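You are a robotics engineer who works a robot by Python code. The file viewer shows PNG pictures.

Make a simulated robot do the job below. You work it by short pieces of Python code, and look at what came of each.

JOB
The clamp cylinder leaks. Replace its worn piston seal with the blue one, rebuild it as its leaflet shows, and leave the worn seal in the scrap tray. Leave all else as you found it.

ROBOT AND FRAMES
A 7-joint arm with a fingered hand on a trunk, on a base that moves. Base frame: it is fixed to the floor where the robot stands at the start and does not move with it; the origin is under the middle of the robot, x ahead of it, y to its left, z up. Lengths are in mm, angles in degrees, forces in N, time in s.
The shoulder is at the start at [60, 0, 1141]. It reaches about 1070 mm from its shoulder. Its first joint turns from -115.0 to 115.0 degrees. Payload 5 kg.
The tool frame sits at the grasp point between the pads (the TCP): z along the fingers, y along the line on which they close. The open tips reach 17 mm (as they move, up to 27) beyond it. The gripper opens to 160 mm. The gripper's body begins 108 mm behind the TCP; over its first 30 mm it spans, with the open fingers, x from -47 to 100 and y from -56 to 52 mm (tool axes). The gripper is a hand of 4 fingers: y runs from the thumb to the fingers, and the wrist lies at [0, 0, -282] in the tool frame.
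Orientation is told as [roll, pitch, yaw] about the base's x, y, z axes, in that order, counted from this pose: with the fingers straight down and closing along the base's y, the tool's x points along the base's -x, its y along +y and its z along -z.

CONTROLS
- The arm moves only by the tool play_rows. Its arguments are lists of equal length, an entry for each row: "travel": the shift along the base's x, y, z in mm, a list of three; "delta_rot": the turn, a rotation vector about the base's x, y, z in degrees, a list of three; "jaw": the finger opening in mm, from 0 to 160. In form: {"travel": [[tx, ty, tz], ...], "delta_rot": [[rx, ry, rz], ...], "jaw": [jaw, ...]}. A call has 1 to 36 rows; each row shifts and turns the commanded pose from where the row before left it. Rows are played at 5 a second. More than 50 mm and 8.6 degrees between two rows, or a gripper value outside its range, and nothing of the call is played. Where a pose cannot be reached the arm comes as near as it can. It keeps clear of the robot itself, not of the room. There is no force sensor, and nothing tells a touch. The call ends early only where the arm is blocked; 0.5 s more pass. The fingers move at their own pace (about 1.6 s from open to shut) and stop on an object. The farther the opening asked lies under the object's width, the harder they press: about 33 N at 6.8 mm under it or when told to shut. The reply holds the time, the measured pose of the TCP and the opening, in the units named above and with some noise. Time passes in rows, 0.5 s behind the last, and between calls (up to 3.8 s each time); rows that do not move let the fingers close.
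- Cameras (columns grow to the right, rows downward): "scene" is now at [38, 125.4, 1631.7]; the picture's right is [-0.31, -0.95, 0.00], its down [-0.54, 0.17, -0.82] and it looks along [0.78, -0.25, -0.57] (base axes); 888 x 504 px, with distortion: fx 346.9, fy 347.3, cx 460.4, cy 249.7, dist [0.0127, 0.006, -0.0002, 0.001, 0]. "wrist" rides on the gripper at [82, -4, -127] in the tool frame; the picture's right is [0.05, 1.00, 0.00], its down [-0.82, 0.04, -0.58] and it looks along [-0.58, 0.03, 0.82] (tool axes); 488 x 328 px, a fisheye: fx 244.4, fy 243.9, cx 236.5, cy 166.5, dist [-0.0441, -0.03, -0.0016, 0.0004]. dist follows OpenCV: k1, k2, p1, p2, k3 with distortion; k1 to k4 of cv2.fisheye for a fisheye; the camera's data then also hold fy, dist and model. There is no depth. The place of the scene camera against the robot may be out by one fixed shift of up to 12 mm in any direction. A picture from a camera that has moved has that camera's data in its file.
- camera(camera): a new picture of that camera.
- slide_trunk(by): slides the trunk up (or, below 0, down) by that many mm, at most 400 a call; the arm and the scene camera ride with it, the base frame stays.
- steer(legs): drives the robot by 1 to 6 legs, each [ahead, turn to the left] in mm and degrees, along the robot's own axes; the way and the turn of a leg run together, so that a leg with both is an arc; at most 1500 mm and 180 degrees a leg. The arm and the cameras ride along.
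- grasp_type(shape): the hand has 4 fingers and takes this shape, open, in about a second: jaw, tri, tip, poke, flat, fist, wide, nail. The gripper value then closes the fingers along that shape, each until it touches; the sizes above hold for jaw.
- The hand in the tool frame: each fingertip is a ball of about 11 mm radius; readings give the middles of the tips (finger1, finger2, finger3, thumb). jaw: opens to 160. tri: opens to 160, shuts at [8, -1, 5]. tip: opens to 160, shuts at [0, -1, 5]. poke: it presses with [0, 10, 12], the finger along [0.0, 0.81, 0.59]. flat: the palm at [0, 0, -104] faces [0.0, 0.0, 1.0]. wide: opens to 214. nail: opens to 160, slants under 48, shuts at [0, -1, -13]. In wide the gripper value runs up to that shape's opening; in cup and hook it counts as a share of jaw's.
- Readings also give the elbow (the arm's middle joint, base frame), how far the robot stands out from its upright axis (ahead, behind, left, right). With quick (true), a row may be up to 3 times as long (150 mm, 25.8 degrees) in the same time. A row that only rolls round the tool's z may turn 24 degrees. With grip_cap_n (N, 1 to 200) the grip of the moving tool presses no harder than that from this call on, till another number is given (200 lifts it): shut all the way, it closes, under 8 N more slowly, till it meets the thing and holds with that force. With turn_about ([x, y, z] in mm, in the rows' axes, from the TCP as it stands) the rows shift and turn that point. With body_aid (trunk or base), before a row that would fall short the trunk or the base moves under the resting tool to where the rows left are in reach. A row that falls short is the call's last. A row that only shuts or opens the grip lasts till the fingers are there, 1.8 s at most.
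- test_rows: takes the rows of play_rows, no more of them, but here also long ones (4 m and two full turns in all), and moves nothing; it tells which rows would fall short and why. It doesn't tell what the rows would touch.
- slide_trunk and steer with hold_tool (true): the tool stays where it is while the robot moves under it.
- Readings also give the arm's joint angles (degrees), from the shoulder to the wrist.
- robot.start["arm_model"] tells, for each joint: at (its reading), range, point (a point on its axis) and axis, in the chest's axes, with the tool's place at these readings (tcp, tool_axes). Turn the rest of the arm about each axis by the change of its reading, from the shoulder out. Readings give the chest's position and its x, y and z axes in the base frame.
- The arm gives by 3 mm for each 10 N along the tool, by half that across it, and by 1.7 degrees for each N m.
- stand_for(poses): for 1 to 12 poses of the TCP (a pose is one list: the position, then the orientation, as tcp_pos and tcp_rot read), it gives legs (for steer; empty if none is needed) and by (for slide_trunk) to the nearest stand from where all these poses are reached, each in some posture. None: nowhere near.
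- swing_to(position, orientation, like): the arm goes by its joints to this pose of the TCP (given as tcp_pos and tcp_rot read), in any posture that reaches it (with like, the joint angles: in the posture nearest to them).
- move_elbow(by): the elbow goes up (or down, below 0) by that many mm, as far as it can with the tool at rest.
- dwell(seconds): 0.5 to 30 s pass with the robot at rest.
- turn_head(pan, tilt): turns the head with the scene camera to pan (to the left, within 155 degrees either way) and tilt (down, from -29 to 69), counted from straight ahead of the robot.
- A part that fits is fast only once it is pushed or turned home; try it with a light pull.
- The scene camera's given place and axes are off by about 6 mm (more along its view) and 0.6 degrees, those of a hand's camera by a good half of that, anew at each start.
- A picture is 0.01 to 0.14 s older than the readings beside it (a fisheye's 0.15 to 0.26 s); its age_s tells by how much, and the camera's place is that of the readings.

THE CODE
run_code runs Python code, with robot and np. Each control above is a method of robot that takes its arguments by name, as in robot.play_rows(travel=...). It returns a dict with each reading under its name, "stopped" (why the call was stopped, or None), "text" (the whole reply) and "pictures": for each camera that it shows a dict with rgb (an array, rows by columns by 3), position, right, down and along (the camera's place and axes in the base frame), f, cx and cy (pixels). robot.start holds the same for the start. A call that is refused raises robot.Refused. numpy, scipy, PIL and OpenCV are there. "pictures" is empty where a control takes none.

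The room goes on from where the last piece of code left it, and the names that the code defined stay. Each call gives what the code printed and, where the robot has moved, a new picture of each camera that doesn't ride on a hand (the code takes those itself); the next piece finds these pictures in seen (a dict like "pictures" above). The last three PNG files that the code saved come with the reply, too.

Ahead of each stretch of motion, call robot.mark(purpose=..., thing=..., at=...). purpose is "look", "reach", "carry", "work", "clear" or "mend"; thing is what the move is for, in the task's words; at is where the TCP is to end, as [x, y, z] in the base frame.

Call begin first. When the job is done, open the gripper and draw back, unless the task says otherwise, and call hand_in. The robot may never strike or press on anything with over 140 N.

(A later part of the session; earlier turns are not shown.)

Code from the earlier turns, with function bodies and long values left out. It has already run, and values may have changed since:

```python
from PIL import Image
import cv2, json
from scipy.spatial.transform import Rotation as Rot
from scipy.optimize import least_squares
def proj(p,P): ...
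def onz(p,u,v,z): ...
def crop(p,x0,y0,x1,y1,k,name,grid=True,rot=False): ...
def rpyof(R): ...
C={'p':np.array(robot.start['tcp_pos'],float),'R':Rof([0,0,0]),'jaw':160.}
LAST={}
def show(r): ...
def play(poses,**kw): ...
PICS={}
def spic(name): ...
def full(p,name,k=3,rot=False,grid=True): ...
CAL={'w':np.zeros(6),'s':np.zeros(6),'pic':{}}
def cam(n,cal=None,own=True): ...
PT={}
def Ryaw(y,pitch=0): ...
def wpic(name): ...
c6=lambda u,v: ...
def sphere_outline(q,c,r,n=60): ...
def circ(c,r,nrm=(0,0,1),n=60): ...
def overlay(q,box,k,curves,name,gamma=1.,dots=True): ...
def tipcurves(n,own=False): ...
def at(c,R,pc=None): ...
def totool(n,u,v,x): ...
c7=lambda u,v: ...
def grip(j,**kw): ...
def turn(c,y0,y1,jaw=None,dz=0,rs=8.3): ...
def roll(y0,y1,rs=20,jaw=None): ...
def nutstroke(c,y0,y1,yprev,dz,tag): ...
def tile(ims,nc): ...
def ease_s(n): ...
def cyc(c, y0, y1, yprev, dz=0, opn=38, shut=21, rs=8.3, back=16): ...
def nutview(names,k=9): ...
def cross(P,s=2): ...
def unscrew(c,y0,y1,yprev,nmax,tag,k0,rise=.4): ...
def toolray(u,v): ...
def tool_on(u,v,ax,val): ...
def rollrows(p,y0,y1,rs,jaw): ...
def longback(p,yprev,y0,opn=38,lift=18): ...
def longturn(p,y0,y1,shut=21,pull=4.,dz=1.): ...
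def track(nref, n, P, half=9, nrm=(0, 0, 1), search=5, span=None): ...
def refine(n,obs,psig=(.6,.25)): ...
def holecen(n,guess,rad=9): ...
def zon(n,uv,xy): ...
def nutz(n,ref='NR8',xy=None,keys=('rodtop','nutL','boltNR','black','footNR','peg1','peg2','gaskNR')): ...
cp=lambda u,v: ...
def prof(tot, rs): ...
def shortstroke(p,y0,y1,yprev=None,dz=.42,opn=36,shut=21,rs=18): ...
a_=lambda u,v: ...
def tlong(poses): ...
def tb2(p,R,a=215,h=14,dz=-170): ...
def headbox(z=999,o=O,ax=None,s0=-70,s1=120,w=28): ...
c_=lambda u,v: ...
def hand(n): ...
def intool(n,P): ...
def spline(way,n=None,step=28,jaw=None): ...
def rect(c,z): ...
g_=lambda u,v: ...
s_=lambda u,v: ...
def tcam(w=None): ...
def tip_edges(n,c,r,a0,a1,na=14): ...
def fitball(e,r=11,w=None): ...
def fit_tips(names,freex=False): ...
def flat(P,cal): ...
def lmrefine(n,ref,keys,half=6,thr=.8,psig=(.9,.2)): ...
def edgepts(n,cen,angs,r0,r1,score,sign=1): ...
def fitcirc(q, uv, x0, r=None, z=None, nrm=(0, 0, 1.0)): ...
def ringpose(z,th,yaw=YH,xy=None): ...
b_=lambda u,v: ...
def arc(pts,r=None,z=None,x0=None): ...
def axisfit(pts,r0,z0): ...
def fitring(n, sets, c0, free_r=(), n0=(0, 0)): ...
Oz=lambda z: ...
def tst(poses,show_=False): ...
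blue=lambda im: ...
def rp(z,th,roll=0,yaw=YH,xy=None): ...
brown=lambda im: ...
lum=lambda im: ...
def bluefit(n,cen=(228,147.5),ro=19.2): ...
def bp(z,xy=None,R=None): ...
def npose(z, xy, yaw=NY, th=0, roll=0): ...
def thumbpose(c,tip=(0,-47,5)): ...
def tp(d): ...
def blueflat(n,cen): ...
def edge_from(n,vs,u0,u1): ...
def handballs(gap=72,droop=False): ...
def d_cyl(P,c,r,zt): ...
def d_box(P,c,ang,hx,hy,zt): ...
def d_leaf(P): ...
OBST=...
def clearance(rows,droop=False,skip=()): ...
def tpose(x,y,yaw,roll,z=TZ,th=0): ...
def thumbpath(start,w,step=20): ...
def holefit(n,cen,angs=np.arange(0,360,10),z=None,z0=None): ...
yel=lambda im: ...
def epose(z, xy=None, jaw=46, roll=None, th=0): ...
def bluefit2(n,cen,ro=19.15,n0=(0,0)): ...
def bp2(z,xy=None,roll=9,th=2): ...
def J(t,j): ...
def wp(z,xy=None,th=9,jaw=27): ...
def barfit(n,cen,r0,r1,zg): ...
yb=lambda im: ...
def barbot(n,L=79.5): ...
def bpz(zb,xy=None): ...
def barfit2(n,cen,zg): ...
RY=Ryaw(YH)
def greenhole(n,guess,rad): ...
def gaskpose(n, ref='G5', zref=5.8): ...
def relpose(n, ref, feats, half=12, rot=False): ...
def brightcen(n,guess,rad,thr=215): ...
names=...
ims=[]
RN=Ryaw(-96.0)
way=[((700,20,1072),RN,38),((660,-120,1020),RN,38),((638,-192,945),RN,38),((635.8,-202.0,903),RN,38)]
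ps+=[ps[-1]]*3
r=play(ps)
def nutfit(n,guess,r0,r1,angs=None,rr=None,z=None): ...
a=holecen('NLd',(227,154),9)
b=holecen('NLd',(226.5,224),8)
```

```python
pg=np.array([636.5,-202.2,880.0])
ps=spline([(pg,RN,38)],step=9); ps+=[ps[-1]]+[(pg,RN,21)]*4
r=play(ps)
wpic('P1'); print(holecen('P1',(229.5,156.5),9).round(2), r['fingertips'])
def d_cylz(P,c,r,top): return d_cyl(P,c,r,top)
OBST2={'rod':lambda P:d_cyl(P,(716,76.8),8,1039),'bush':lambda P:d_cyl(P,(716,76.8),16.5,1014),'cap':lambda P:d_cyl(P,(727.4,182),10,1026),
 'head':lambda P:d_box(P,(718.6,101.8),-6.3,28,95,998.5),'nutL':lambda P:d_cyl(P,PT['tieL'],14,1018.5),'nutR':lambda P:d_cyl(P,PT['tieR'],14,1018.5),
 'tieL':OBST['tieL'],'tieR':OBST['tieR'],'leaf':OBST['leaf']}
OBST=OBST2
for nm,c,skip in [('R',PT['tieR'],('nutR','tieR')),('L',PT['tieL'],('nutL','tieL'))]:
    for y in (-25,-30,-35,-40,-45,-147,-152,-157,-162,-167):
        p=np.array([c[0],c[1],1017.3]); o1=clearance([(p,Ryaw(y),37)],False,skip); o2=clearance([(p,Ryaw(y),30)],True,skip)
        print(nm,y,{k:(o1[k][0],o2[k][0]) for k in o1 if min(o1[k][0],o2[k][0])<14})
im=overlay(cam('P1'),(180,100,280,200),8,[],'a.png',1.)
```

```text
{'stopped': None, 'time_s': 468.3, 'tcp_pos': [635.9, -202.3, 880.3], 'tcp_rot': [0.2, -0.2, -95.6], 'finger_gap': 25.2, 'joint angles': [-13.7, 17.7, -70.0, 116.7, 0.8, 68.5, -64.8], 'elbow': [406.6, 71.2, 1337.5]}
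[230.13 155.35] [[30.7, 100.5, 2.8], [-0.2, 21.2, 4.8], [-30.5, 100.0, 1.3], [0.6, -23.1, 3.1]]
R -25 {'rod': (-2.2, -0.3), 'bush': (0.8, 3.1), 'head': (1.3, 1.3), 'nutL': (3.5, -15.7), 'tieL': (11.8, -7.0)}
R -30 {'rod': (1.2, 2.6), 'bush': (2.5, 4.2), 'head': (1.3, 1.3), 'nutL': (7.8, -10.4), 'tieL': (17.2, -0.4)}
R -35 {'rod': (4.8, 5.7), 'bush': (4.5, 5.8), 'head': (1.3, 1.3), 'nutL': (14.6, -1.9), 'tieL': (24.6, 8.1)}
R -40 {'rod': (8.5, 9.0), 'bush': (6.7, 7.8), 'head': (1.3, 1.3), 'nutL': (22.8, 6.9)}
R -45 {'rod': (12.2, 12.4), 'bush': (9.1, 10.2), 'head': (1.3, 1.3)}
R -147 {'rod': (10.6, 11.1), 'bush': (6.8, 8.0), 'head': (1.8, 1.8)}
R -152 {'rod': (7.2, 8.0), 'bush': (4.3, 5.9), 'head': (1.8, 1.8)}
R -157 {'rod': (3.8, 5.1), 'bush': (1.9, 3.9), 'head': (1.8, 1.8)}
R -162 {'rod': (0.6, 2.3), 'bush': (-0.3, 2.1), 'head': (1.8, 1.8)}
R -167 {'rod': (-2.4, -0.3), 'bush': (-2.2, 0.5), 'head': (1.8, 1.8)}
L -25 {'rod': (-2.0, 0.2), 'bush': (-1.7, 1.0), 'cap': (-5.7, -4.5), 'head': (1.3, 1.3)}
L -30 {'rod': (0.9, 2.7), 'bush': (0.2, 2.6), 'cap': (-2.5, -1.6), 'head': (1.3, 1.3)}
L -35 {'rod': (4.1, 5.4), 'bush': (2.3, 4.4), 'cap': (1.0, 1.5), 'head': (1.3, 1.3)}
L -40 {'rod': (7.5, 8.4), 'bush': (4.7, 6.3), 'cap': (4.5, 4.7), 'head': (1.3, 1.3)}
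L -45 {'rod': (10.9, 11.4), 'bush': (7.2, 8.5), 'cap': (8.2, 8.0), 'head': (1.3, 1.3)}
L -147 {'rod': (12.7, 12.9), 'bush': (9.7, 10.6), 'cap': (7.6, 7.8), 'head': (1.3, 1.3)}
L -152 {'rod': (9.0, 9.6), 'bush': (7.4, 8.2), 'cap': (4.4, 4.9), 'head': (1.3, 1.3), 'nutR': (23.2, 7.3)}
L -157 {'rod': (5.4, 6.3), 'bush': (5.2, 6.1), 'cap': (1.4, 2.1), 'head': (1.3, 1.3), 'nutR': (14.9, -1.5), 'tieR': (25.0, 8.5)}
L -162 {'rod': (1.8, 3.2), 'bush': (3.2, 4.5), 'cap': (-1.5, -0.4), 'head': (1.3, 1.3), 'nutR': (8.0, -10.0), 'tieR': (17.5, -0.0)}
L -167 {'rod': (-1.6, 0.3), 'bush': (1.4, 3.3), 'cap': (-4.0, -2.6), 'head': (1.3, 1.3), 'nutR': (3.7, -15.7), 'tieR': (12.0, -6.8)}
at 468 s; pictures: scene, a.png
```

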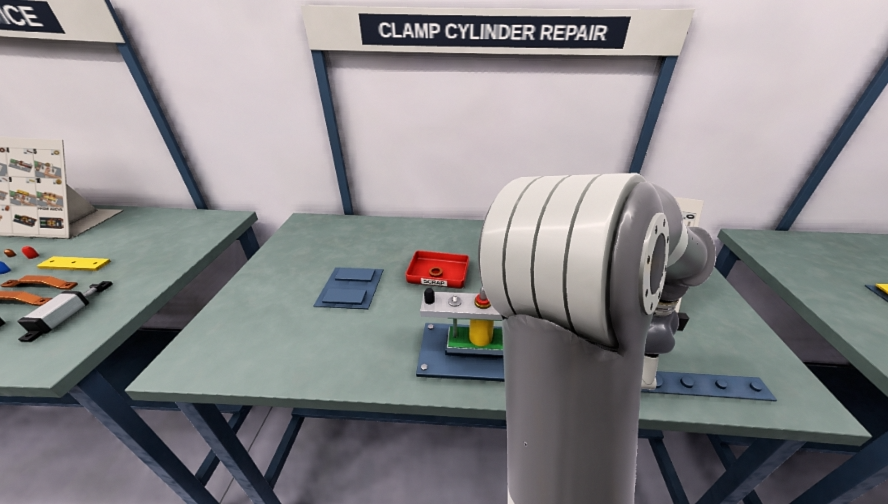

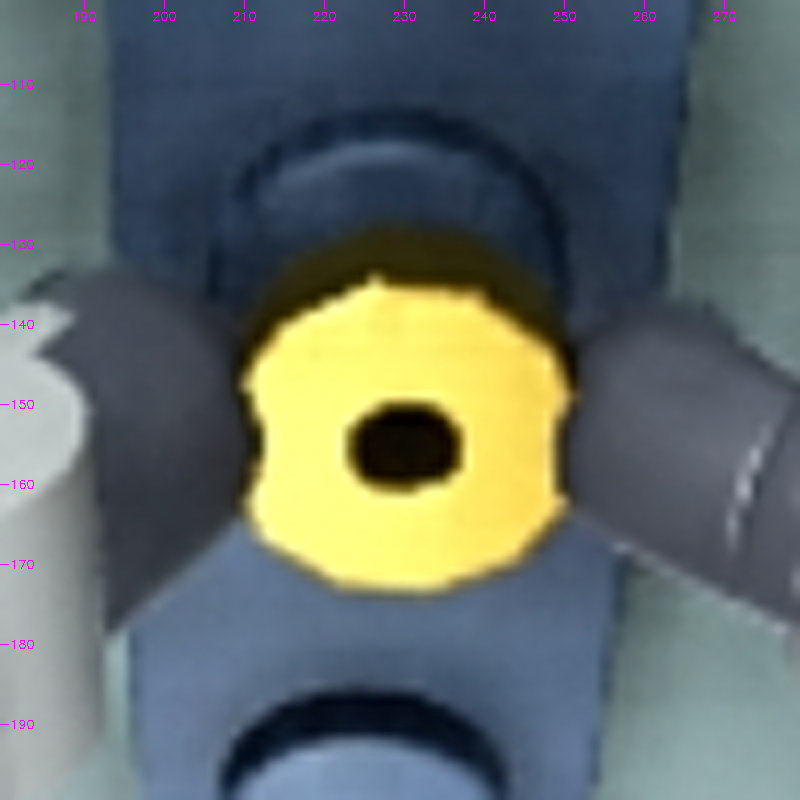

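```python
robot.mark(purpose='carry',thing='right brass nut',at=[710.5,22.5,1022.5])
YA=-35.; RA=Ryaw(YA)
way=[((636.8,-201,915),RN,21),((655,-140,1010),Ryaw(-78),21),((690,-40,1064),Ryaw(-48),21),((708,14,1060),Ryaw(-37),21),((710.5,22.5,1046),RA,21)]
ps=spline(way,step=30); ps+=[ps[-1]]*3
print([q[0].round(0).tolist() for q in ps]); print(tst(ps)); print(clearance(ps,True,('nutL','nutR')))
```

```text
[[637.0, -202.0, 887.0], [637.0, -202.0, 903.0], [637.0, -199.0, 926.0], [640.0, -188.0, 953.0], [646.0, -171.0, 978.0], [652.0, -151.0, 1000.0], [658.0, -132.0, 1017.0], [665.0, -111.0, 1034.0], [673.0, -87.0, 1050.0], [682.0, -63.0, 1060.0], [691.0, -38.0, 1064.0], [701.0, -9.0, 1063.0], [707.0, 11.0, 1061.0], [710.0, 20.0, 1053.0], [710.0, 22.0, 1046.0], [710.0, 22.0, 1046.0], [710.0, 22.0, 1046.0], [710.0, 22.0, 1046.0]]
every row is in reach
{'rod': (14.3, 17, 5), 'bush': (20.1, 14, 4), 'cap': (45.2, 14, 10), 'head': (30.0, 14, 4), 'tieL': (21.9, 17, 10), 'tieR': (21.3, 14, 4), 'leaf': (78.1, 0, 14)}
at 468 s; pictures: scene
```

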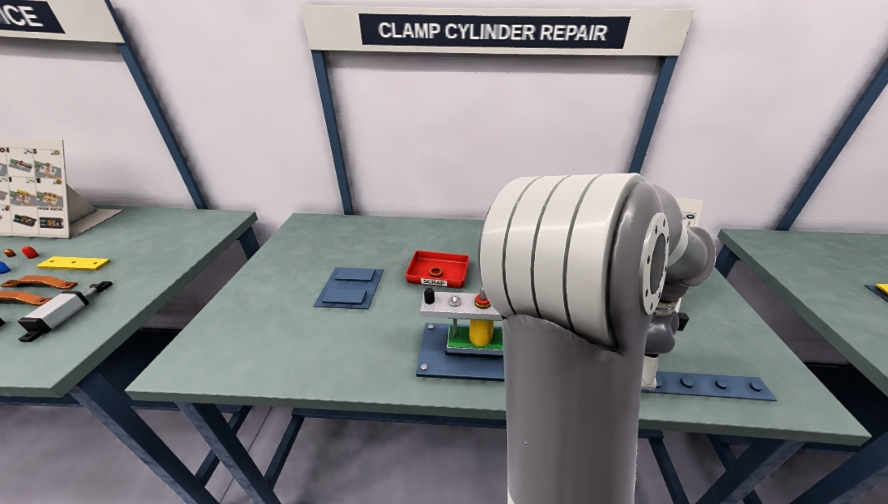

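```python
way=[((636.8,-201,915),RN,21),((655,-140,1012),Ryaw(-78),21),((688,-42,1068),Ryaw(-48),21),((706,10,1070),Ryaw(-37),21),((710.5,22.5,1062),RA,21)]
ps=spline(way,step=30); ps+=[ps[-1]]*3
r=play(ps)
wpic('P2'); spic('SP2'); print(holecen('P2',(229.5,156.5),9).round(2), r['fingertips'])
full(PICS['P2'],'b.png',3)
im=overlay(cam('P2'),(190,85,280,185),9,[circ(PT['tieR'],2.75),circ(PT['tieR']-[0,0,13.8],14)],'a.png',1.3)
```

```text
{'stopped': None, 'time_s': 472.0, 'tcp_pos': [709.8, 23.2, 1062.9], 'tcp_rot': [0.2, 0.1, -34.7], 'finger_gap': 25.1, 'joint angles': [-45.6, 0.8, -62.9, 97.2, -29.4, 99.1, -89.0], 'elbow': [316.5, 42.4, 1359.3]}
[230.43 155.33] [[29.8, 93.8, 4.7], [0.7, 22.2, 5.4], [-29.9, 93.8, 4.0], [0.6, -23.1, 3.1]]
at 472 s; pictures: scene, b.png, a.png
```

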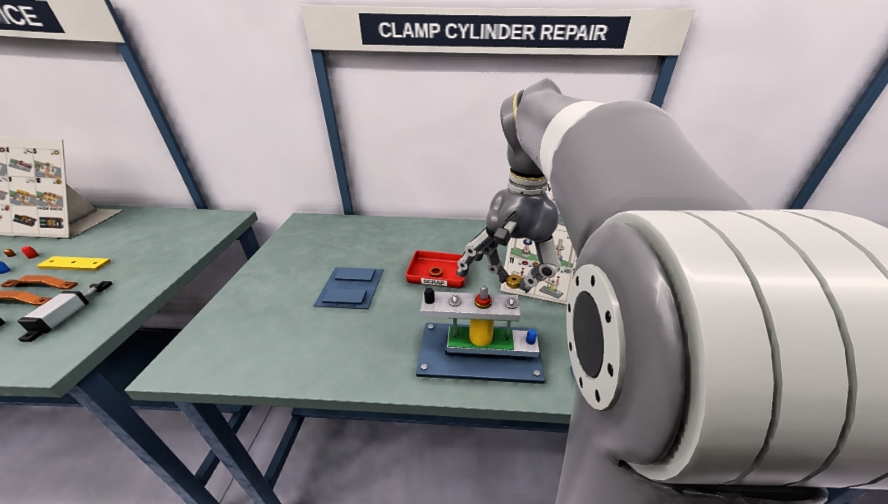

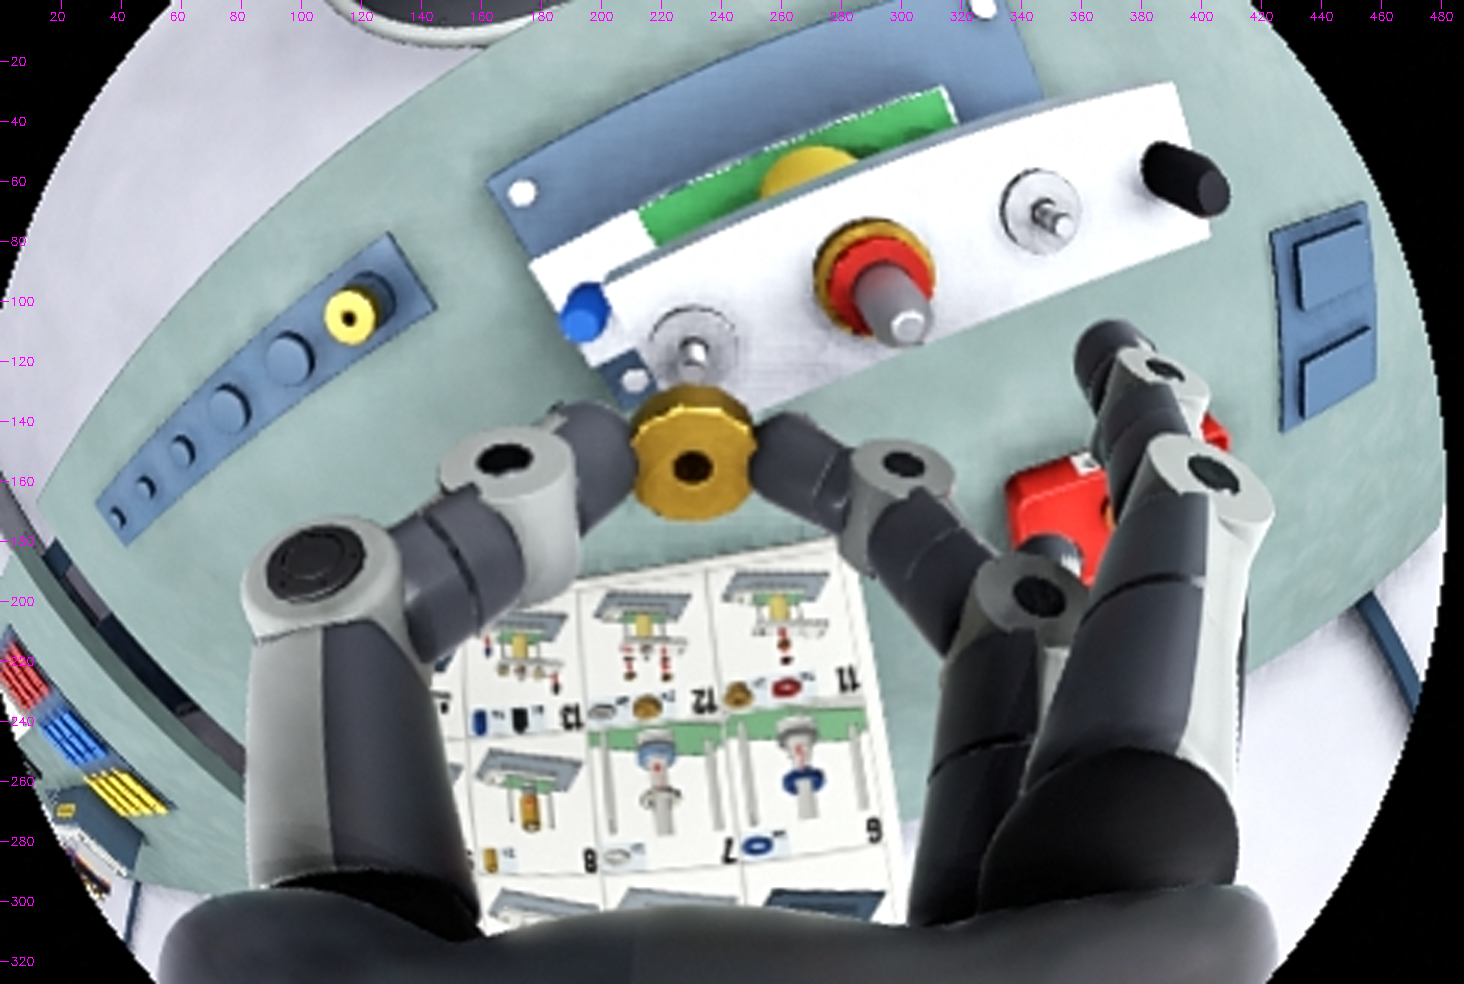

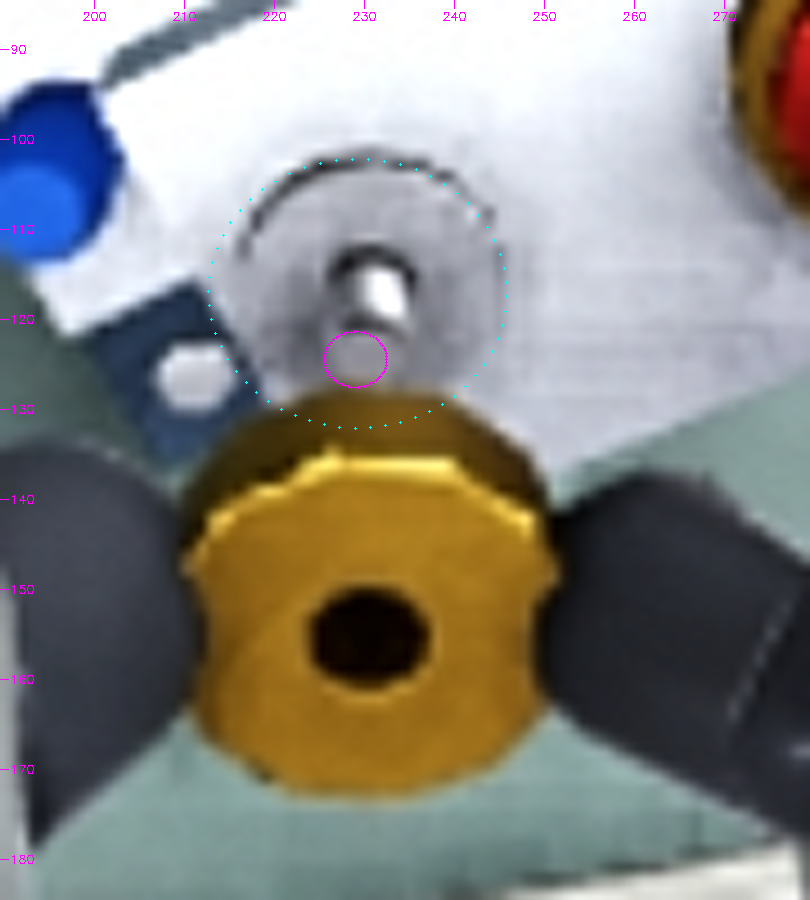

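```python
im=overlay(cam('P2'),(215,100,247,132),24,[],None,1.6)
im2=overlay(cam('P2'),(270,50,370,125),10,[circ(PT['tieL'],2.75),circ(PT['rodtop'],4)],None,1.6)
Image.fromarray(tile([im,im2],2)).save('a.png')
bn=brightcen('P2',(173.6,63.7),6); bf=brightcen('P2',(211.2,126.3),5,170); print(bn,bf)
obs=[(PT['boltNR'],bn),(PT['boltFR'],bf),(PT['tieR'],np.array([230.4,124.4])),(PT['tieR']-[0,0,13.8],np.array([230.6,116.7])),(PT['headNL'],np.array([390.8,27.3])),(PT['headFL'],np.array([402.5,78.3])),(PT['tieL'],np.array([353.5,75.2]))]
CAL['pic'].pop('P2',None); d,res=refine('P2',obs,(.9,.2)); print(res,hand('P2')[0].round(2),rpyof(hand('P2')[1]).round(2))
print('tie in tool',intool('P2',PT['tieR']).round(2))
for z in (45.5,46,46.5,47): print(z,tool_on(230.4,124.4,2,z).round(2),tool_on(230.6,116.7,2,z+13.8).round(2))
for z in (-1.5,-1,-.5): print('nut',tool_on(230.43,155.33,2,z).round(2))
```

```text
[173.59  63.91] [211.37 126.25]
[ 0.4 -0.1 -0.3 -0.1 -0.1 -0.2 -0.1  0.6 -0.6 -0.3  0.3  0.6  0.3 -0.2] [ 709.07   22.43 1063.71] [  0.2    0.08 -34.78]
tie in tool [-0.84  0.51 47.58]
45.5 [3.00e-02 5.50e-01 4.55e+01] [ 0.64  0.53 59.3 ]
46 [-0.21  0.56 46.  ] [ 0.41  0.54 59.8 ]
46.5 [-0.45  0.56 46.5 ] [ 0.19  0.54 60.3 ]
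47 [-0.69  0.56 47.  ] [-3.00e-02  5.40e-01  6.08e+01]
nut [ 1.32  1.05 -1.5 ]
nut [ 1.    1.05 -1.  ]
nut [ 0.67  1.06 -0.5 ]
at 472 s; pictures: a.png
```

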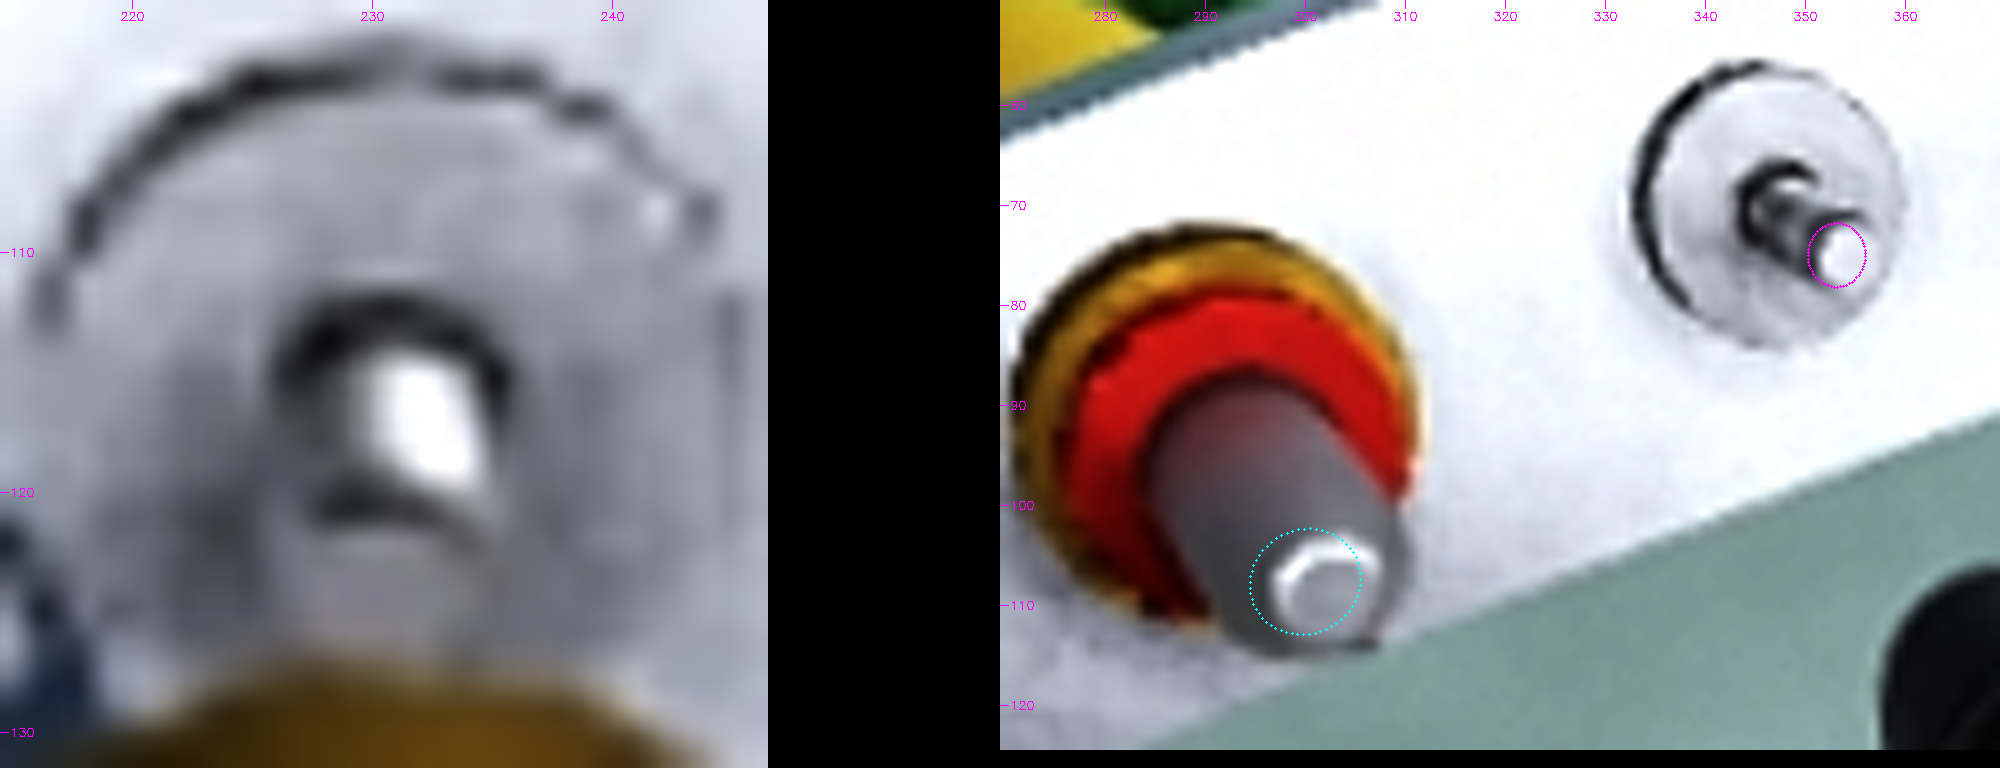

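```python
pa=np.array([711.4,21.2,0])
z=[1059,1054,1048,1043,1039,1036,1033.5,1031,1028.5,1026.3,1024.5,1023.2,1022.5,1022.5,1022.5]
f=[.3,.6,.9]+[1]*20
r=play([(np.array([710.5,22.5,0])*(1-ff)+pa*ff+[0,0,zz],RA,21) for zz,ff in zip(z,f)])
wpic('P3'); spic('SP3'); print(holecen('P3',(229.5,156.5),9).round(2), r['fingertips'])
ims=[overlay(cam(n),(195,110,265,185),9,[],None,1.) for n in ['P2','P3','NR12']]
Image.fromarray(tile(ims,3)).save('a.png')
crop(PICS['SP3'],470,265,560,335,12,'b.png')
```

```text
{'stopped': None, 'time_s': 475.1, 'tcp_pos': [709.4, 21.6, 1024.2], 'tcp_rot': [0.3, 0.1, -34.7], 'finger_gap': 25.2, 'joint angles': [-44.3, 2.2, -62.7, 102.1, -24.9, 91.7, -87.3], 'elbow': [319.7, 50.4, 1357.5]}
[229.88 155.41] [[29.8, 93.8, 4.7], [-0.1, 21.0, 5.3], [-29.9, 93.8, 4.0], [0.6, -23.1, 3.1]]
at 475 s; pictures: scene, a.png, b.png
```

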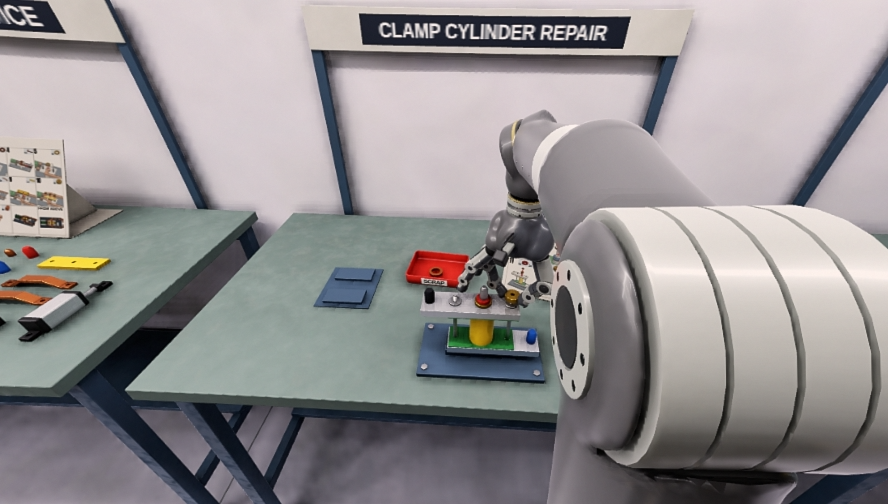

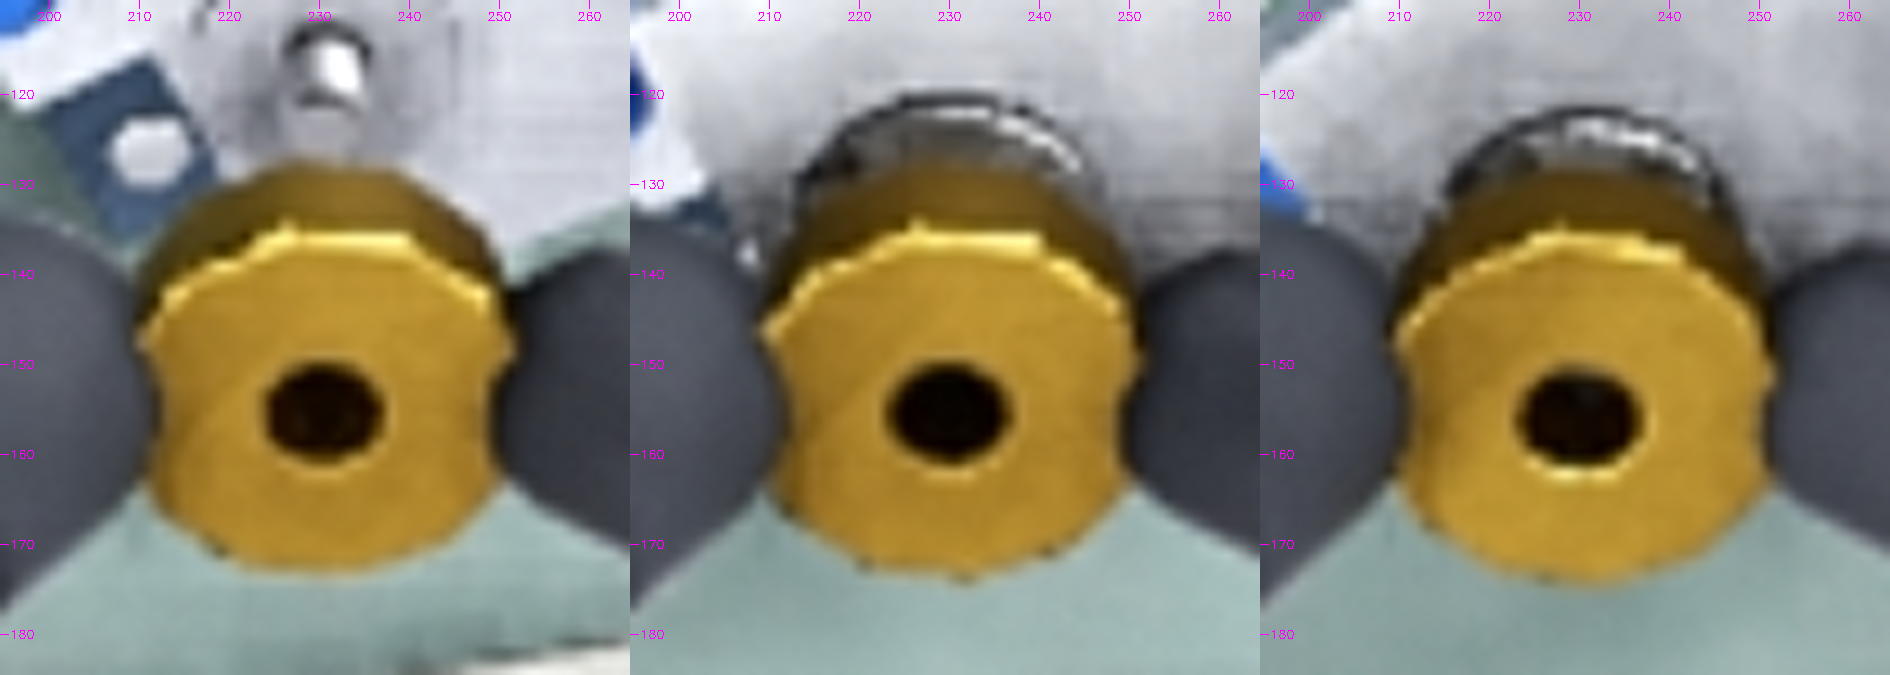

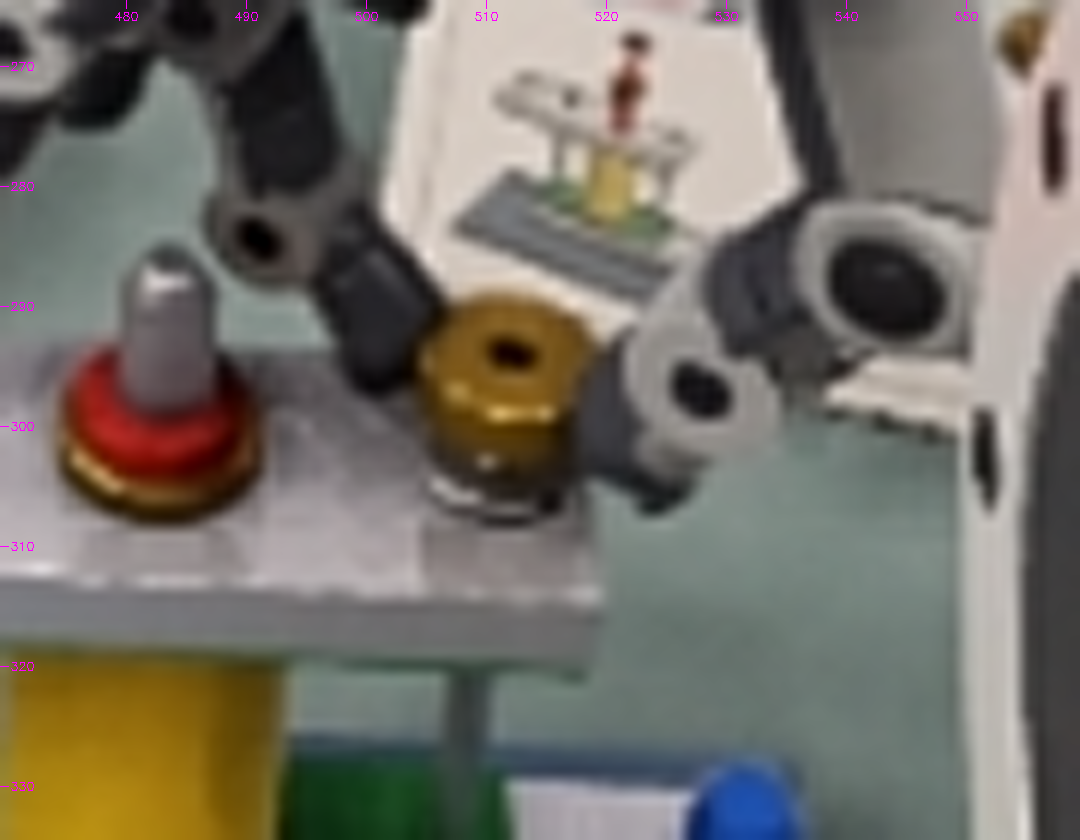

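```python
robot.mark(purpose='work',thing='right brass nut',at=[711.0,22.3,1017.5])
cR=np.array([711.0,22.3,0]); pc=np.array([.9,.7,0])
ps=[(pa+[0,0,1021.2],RA,21)]
angs=prof(-120,15)
for i,a in enumerate(angs):
    R=Ryaw(YA+a); ps.append((cR-R@pc+[0,0,1021.0],R,21))
ps+=[ps[-1]]*2
print(tst(ps))
r=play(ps)
wpic('P4'); spic('SP4'); print(holecen('P4',(229.5,156.5),9).round(2), r['fingertips'])
ims=[overlay(cam(n),(195,110,265,185),9,[],None,1.) for n in ['P3','P4']]
Image.fromarray(tile(ims,2)).save('a.png')
crop(PICS['SP4'],470,265,560,335,12,'b.png')
```

```text
every row is in reach
{'stopped': None, 'time_s': 477.6, 'tcp_pos': [711.1, 23.6, 1023.2], 'tcp_rot': [0.3, 0.3, -154.5], 'finger_gap': 25.1, 'joint angles': [-54.0, 2.5, -72.3, 102.5, -24.7, 91.2, 32.8], 'elbow': [316.1, 55.0, 1358.2]}
[229.73 154.63] [[29.8, 93.8, 4.7], [-0.1, 21.0, 5.3], [-29.9, 93.8, 4.0], [0.6, -23.1, 3.1]]
at 478 s; pictures: scene, a.png, b.png
```

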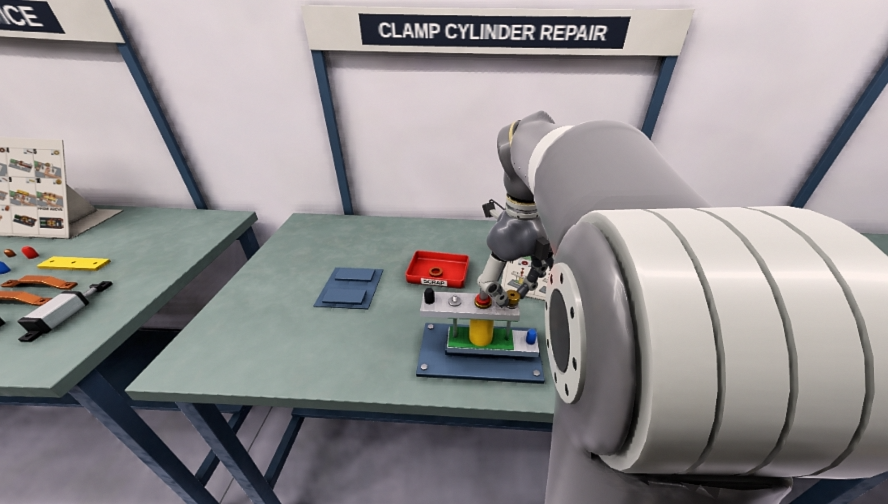

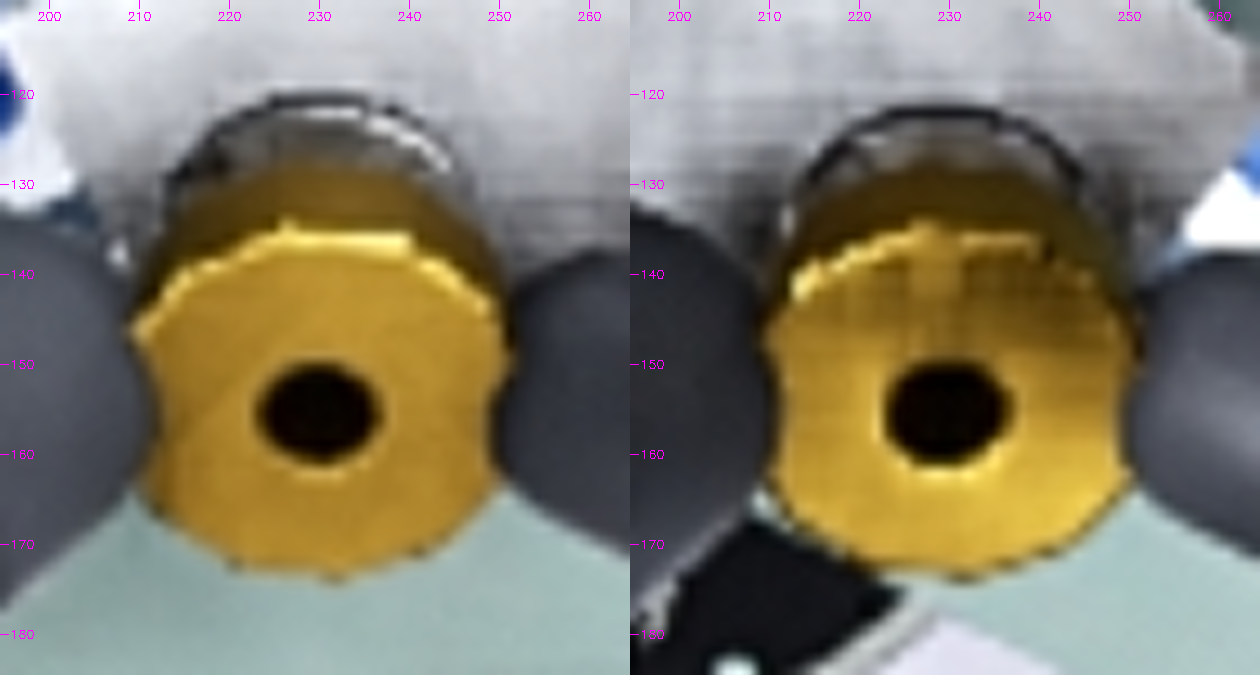

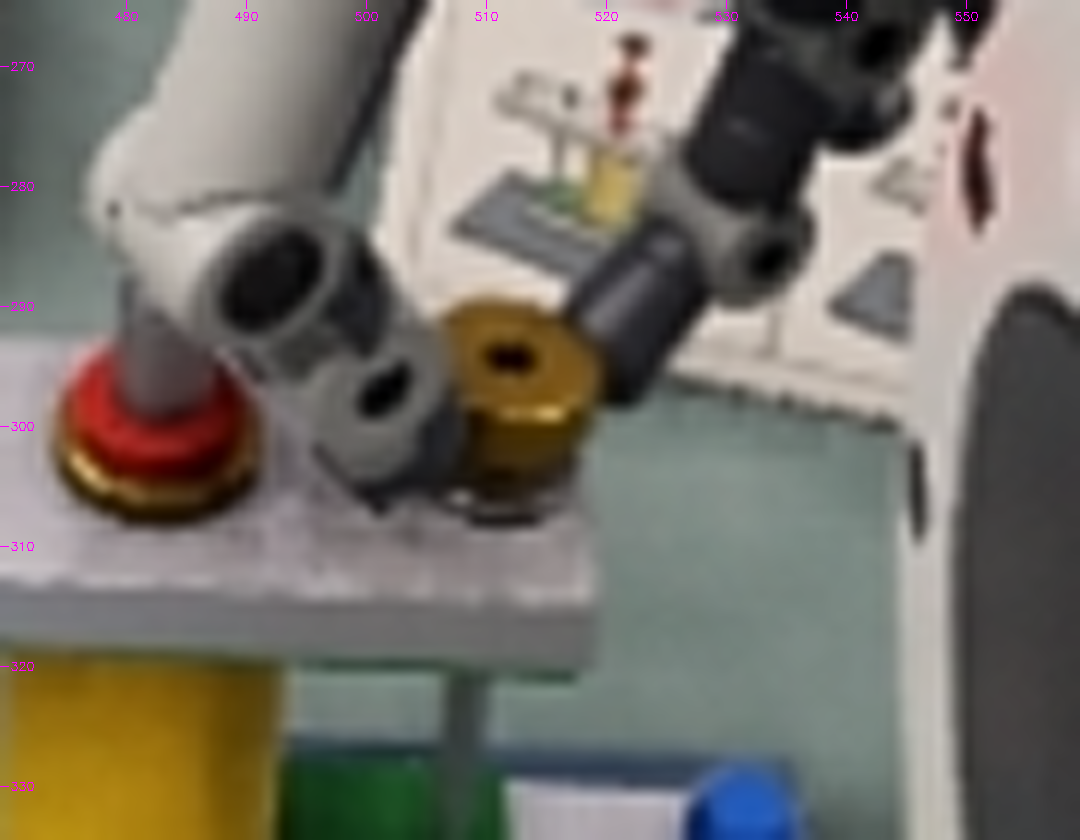

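```python
full(PICS['P4'],'a.png',3)
for n in ['P3','P4']: print(n,hand(n)[0].round(2),rpyof(hand(n)[1]).round(2))
q=cam('P4')
for k in ['headNL','headFL','headNR','headFR','tieL','rodtop','black','boltFL','boltFR','plateFR','footFR','blue','gaskFL','footFL']: print(k,proj(q,PT[k])[0].round(1))
```

```text
P3 [ 709.4   21.6 1024.2] [  0.3   0.1 -34.7]
P4 [ 711.1   23.6 1023.2] [   0.3    0.3 -154.5]
headNL [40.1 70.3]
headFL [61.7 10.8]
headNR [225.6 174.6]
headFR [270.5 121. ]
tieL [88.5 73.8]
rodtop [144.2 127. ]
black [38.3 54.1]
boltFL [138.8 -11.9]
boltFR [296.4  80. ]
plateFR [310.8  78. ]
footFR [291.6 106.6]
blue [270.2 128.8]
gaskFL [149.8  20. ]
footFL [148.   19.4]
at 478 s; pictures: a.png
```

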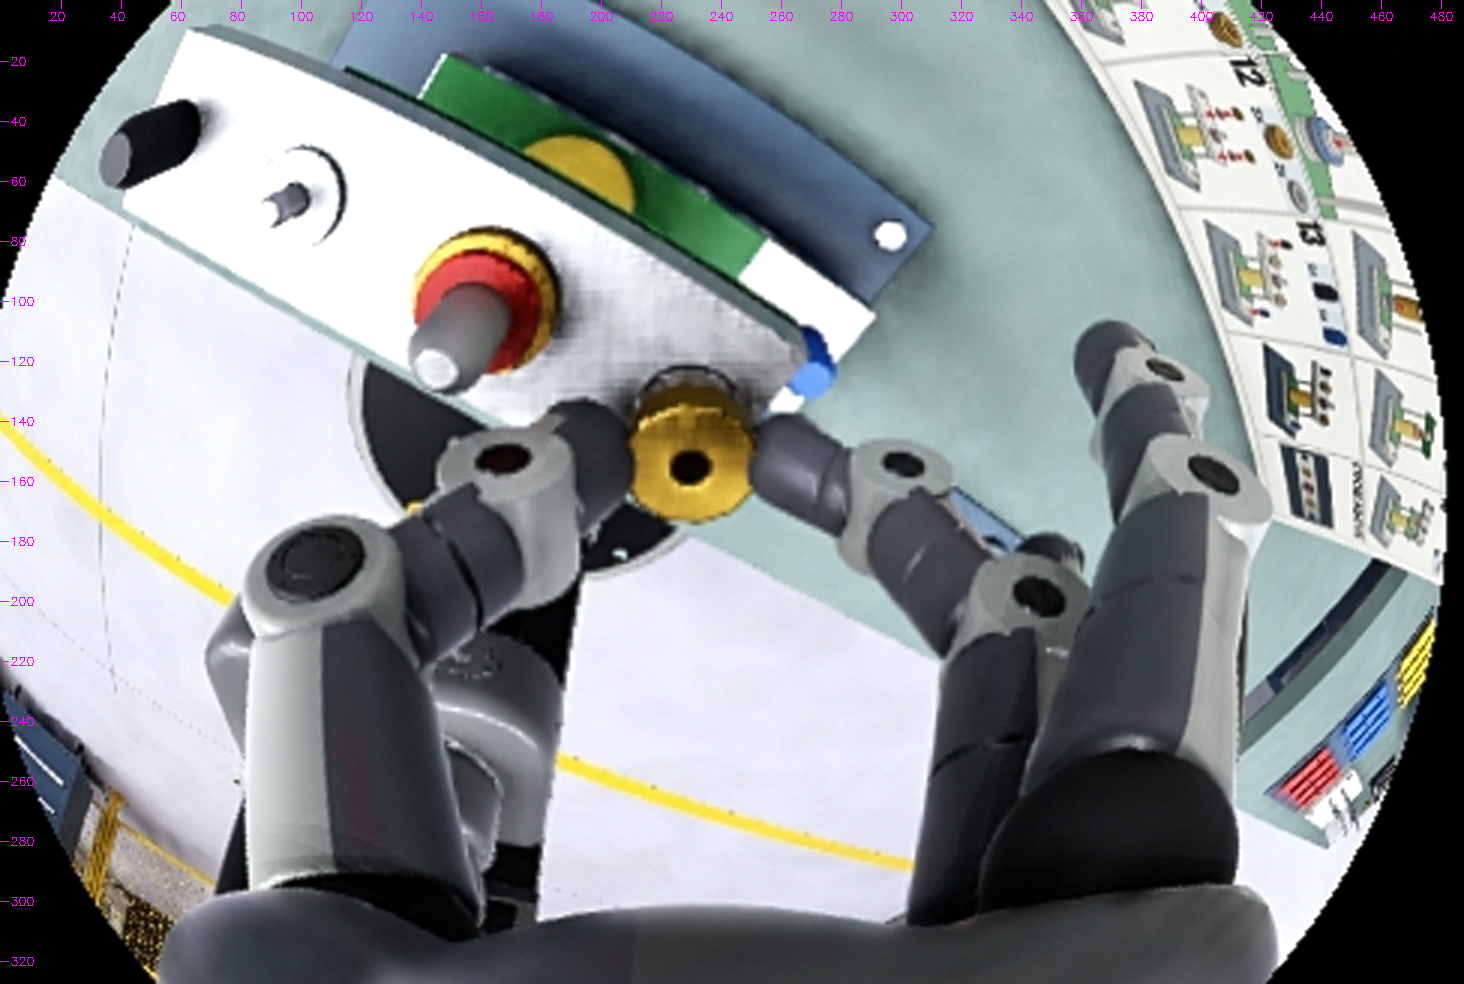

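```python
def rel6(n,ref,feats):
    qa=cam(ref); pa_,Ra=hand(ref); A=PICS[ref]['rgb'];B=PICS[n]['rgb']; P=[];U=[]
    for u,v,z,h in feats:
        k=8; s=7
        def patch(img,hh):
            g=np.arange(-hh*k,hh*k+1)/k; X,Y=np.meshgrid((u+g).astype(np.float32),(v+g).astype(np.float32)); return cv2.remap(img,X,Y,cv2.INTER_CUBIC,borderMode=cv2.BORDER_REPLICATE)
        m=cv2.matchTemplate(patch(B,h+s),patch(A,h),cv2.TM_CCOEFF_NORMED); _,sc,_,loc=cv2.minMaxLoc(m)
        if sc>.85: P.append(onz(qa,u,v,z)); U.append(np.array([u,v])+np.array(loc)/k-s)
    P=np.array(P);U=np.array(U)
    def tf(x,P): return (P-pa_-x[:3])@Rot.from_rotvec(np.radians(x[3:6])).as_matrix()+pa_
    s=least_squares(lambda x:np.r_[(proj(qa,tf(x,P))-U).ravel(),x[3:6]*.3],np.zeros(6),loss='soft_l1',f_scale=.2)
    return s.x,tf,len(P),np.std(s.fun[:-3])
def rimcen(n,g=(229.5,156)):
    # centre of the nut's bore from its dark/bright edge
    c=np.array(g,float)
    for _ in range(2):
        uv=edgepts(n,c,np.r_[-60:61:10,120:241:10,250:291:10],3.5,9,lambda im:im[:,:,0]-im[:,:,2]*.8,1)
        s=least_squares(lambda v:np.hypot((uv[:,0]-v[0])/6.8,(uv[:,1]-v[1])/5.65)-v[2],[*c,1.],loss='soft_l1',f_scale=.03); c=s.x[:2]
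    return c
def nutdz(n,ref,feats,z0):
    x,tf,k,sd=rel6(n,ref,feats); qa=cam(ref); c0=rimcen(ref); c1=rimcen(n); P0=onz(qa,*c0,z0)
    lat=hand(ref)[1][:,1]
    s=least_squares(lambda d:(proj(qa,tf(x,(P0+[0,0,d[0]]+lat*d[1])[None]))[0]-c1),[0,0.])
    print(n,'hand',x.round(2),k,round(sd,2),'bore px',c1.round(2),'nut top',round(z0+s.x[0],2),'side',round(s.x[1],2),'yaw read',LAST['r']['tcp_rot'][2]); return z0+s.x[0]
FR=[(144,123,1038.7,8),(165,83,1006,9),(95,68,1006,8),(42,52,1024,9),(63,12,998.3,6),(296,78,865,7),(290,105,896,6),(149,20,896,7),(308,77,860,6),(42,68,998.3,5)]
ZR={}
def stroke(c,z,y0,y1,dz=-1.0,opn=37,rs=18):
    p=np.array([c[0],c[1],z]); yprev=rpyof(C['R'])[2]
    cur=np.array([*C['p'][:2],max(C['p'][2],z)])
    ps=[(cur,C['R'],opn)]
    ps+=[(p,Ryaw(yprev+a),opn) for a in prof(y0-yprev,22)]
    ps+=[(p,Ryaw(y0),opn),(p,Ryaw(y0),21)]
    an=prof(y1-y0,rs)
    ps+=[(p+[0,0,dz*min(1,(i+1)/3)],Ryaw(y0+a),21) for i,a in enumerate(an)]
    ps+=[ps[-1]]*2
    return ps
ztop=1023.5
for i in range(3):
    ps=stroke(cR,ztop-1.2,-35,-155)
    if i==0: print(len(ps),tst(ps))
    r=play(ps); n='P%d'%(5+i); wpic(n)
    ZR[n]=nutdz(n,'P4',FR,1023.5); ztop-=.42
    if r['stopped']: break
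ims=[overlay(cam(n),(195,110,265,185),6,[],None,1.) for n in ['P4','P5','P6','P7']]
Image.fromarray(tile(ims,4)).save('a.png')
```

```text
20 every row is in reach
{'stopped': None, 'time_s': 482.7, 'tcp_pos': [709.1, 22.2, 1021.4], 'tcp_rot': [0.2, 0.1, -154.4], 'finger_gap': 26.1, 'joint angles': [-54.1, 2.9, -72.7, 102.7, -24.2, 91.0, 32.4], 'elbow': [316.0, 55.2, 1354.5]}
P5 hand [ 0.29 -0.17 -2.39  0.1  -0.06 -0.22] 10 0.14 bore px [229.08 157.22] nut top 1022.86 side 0.06 yaw read -154.4
{'stopped': None, 'time_s': 488.5, 'tcp_pos': [708.8, 22.4, 1020.8], 'tcp_rot': [0.3, -0.1, -155.0], 'finger_gap': 26.6, 'joint angles': [-54.1, 3.7, -73.2, 102.6, -23.7, 91.1, 32.3], 'elbow': [317.5, 58.7, 1356.2]}
P6 hand [-0.28 -0.06 -3.3  -0.22  0.07 -0.2 ] 9 0.09 bore px [229.23 157.08] nut top 1022.48 side -0.21 yaw read -155.0
{'stopped': None, 'time_s': 494.0, 'tcp_pos': [708.4, 22.6, 1021.0], 'tcp_rot': [0.2, -0.3, -154.5], 'finger_gap': 24.4, 'joint angles': [-55.0, 3.6, -74.0, 102.6, -23.8, 91.3, 31.7], 'elbow': [319.3, 59.5, 1357.5]}
P7 hand [-0.39  0.2  -3.22 -0.07  0.23 -0.06] 10 0.14 bore px [229.51 156.54] nut top 1021.93 side -0.32 yaw read -154.5
at 494 s; pictures: scene, a.png
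```

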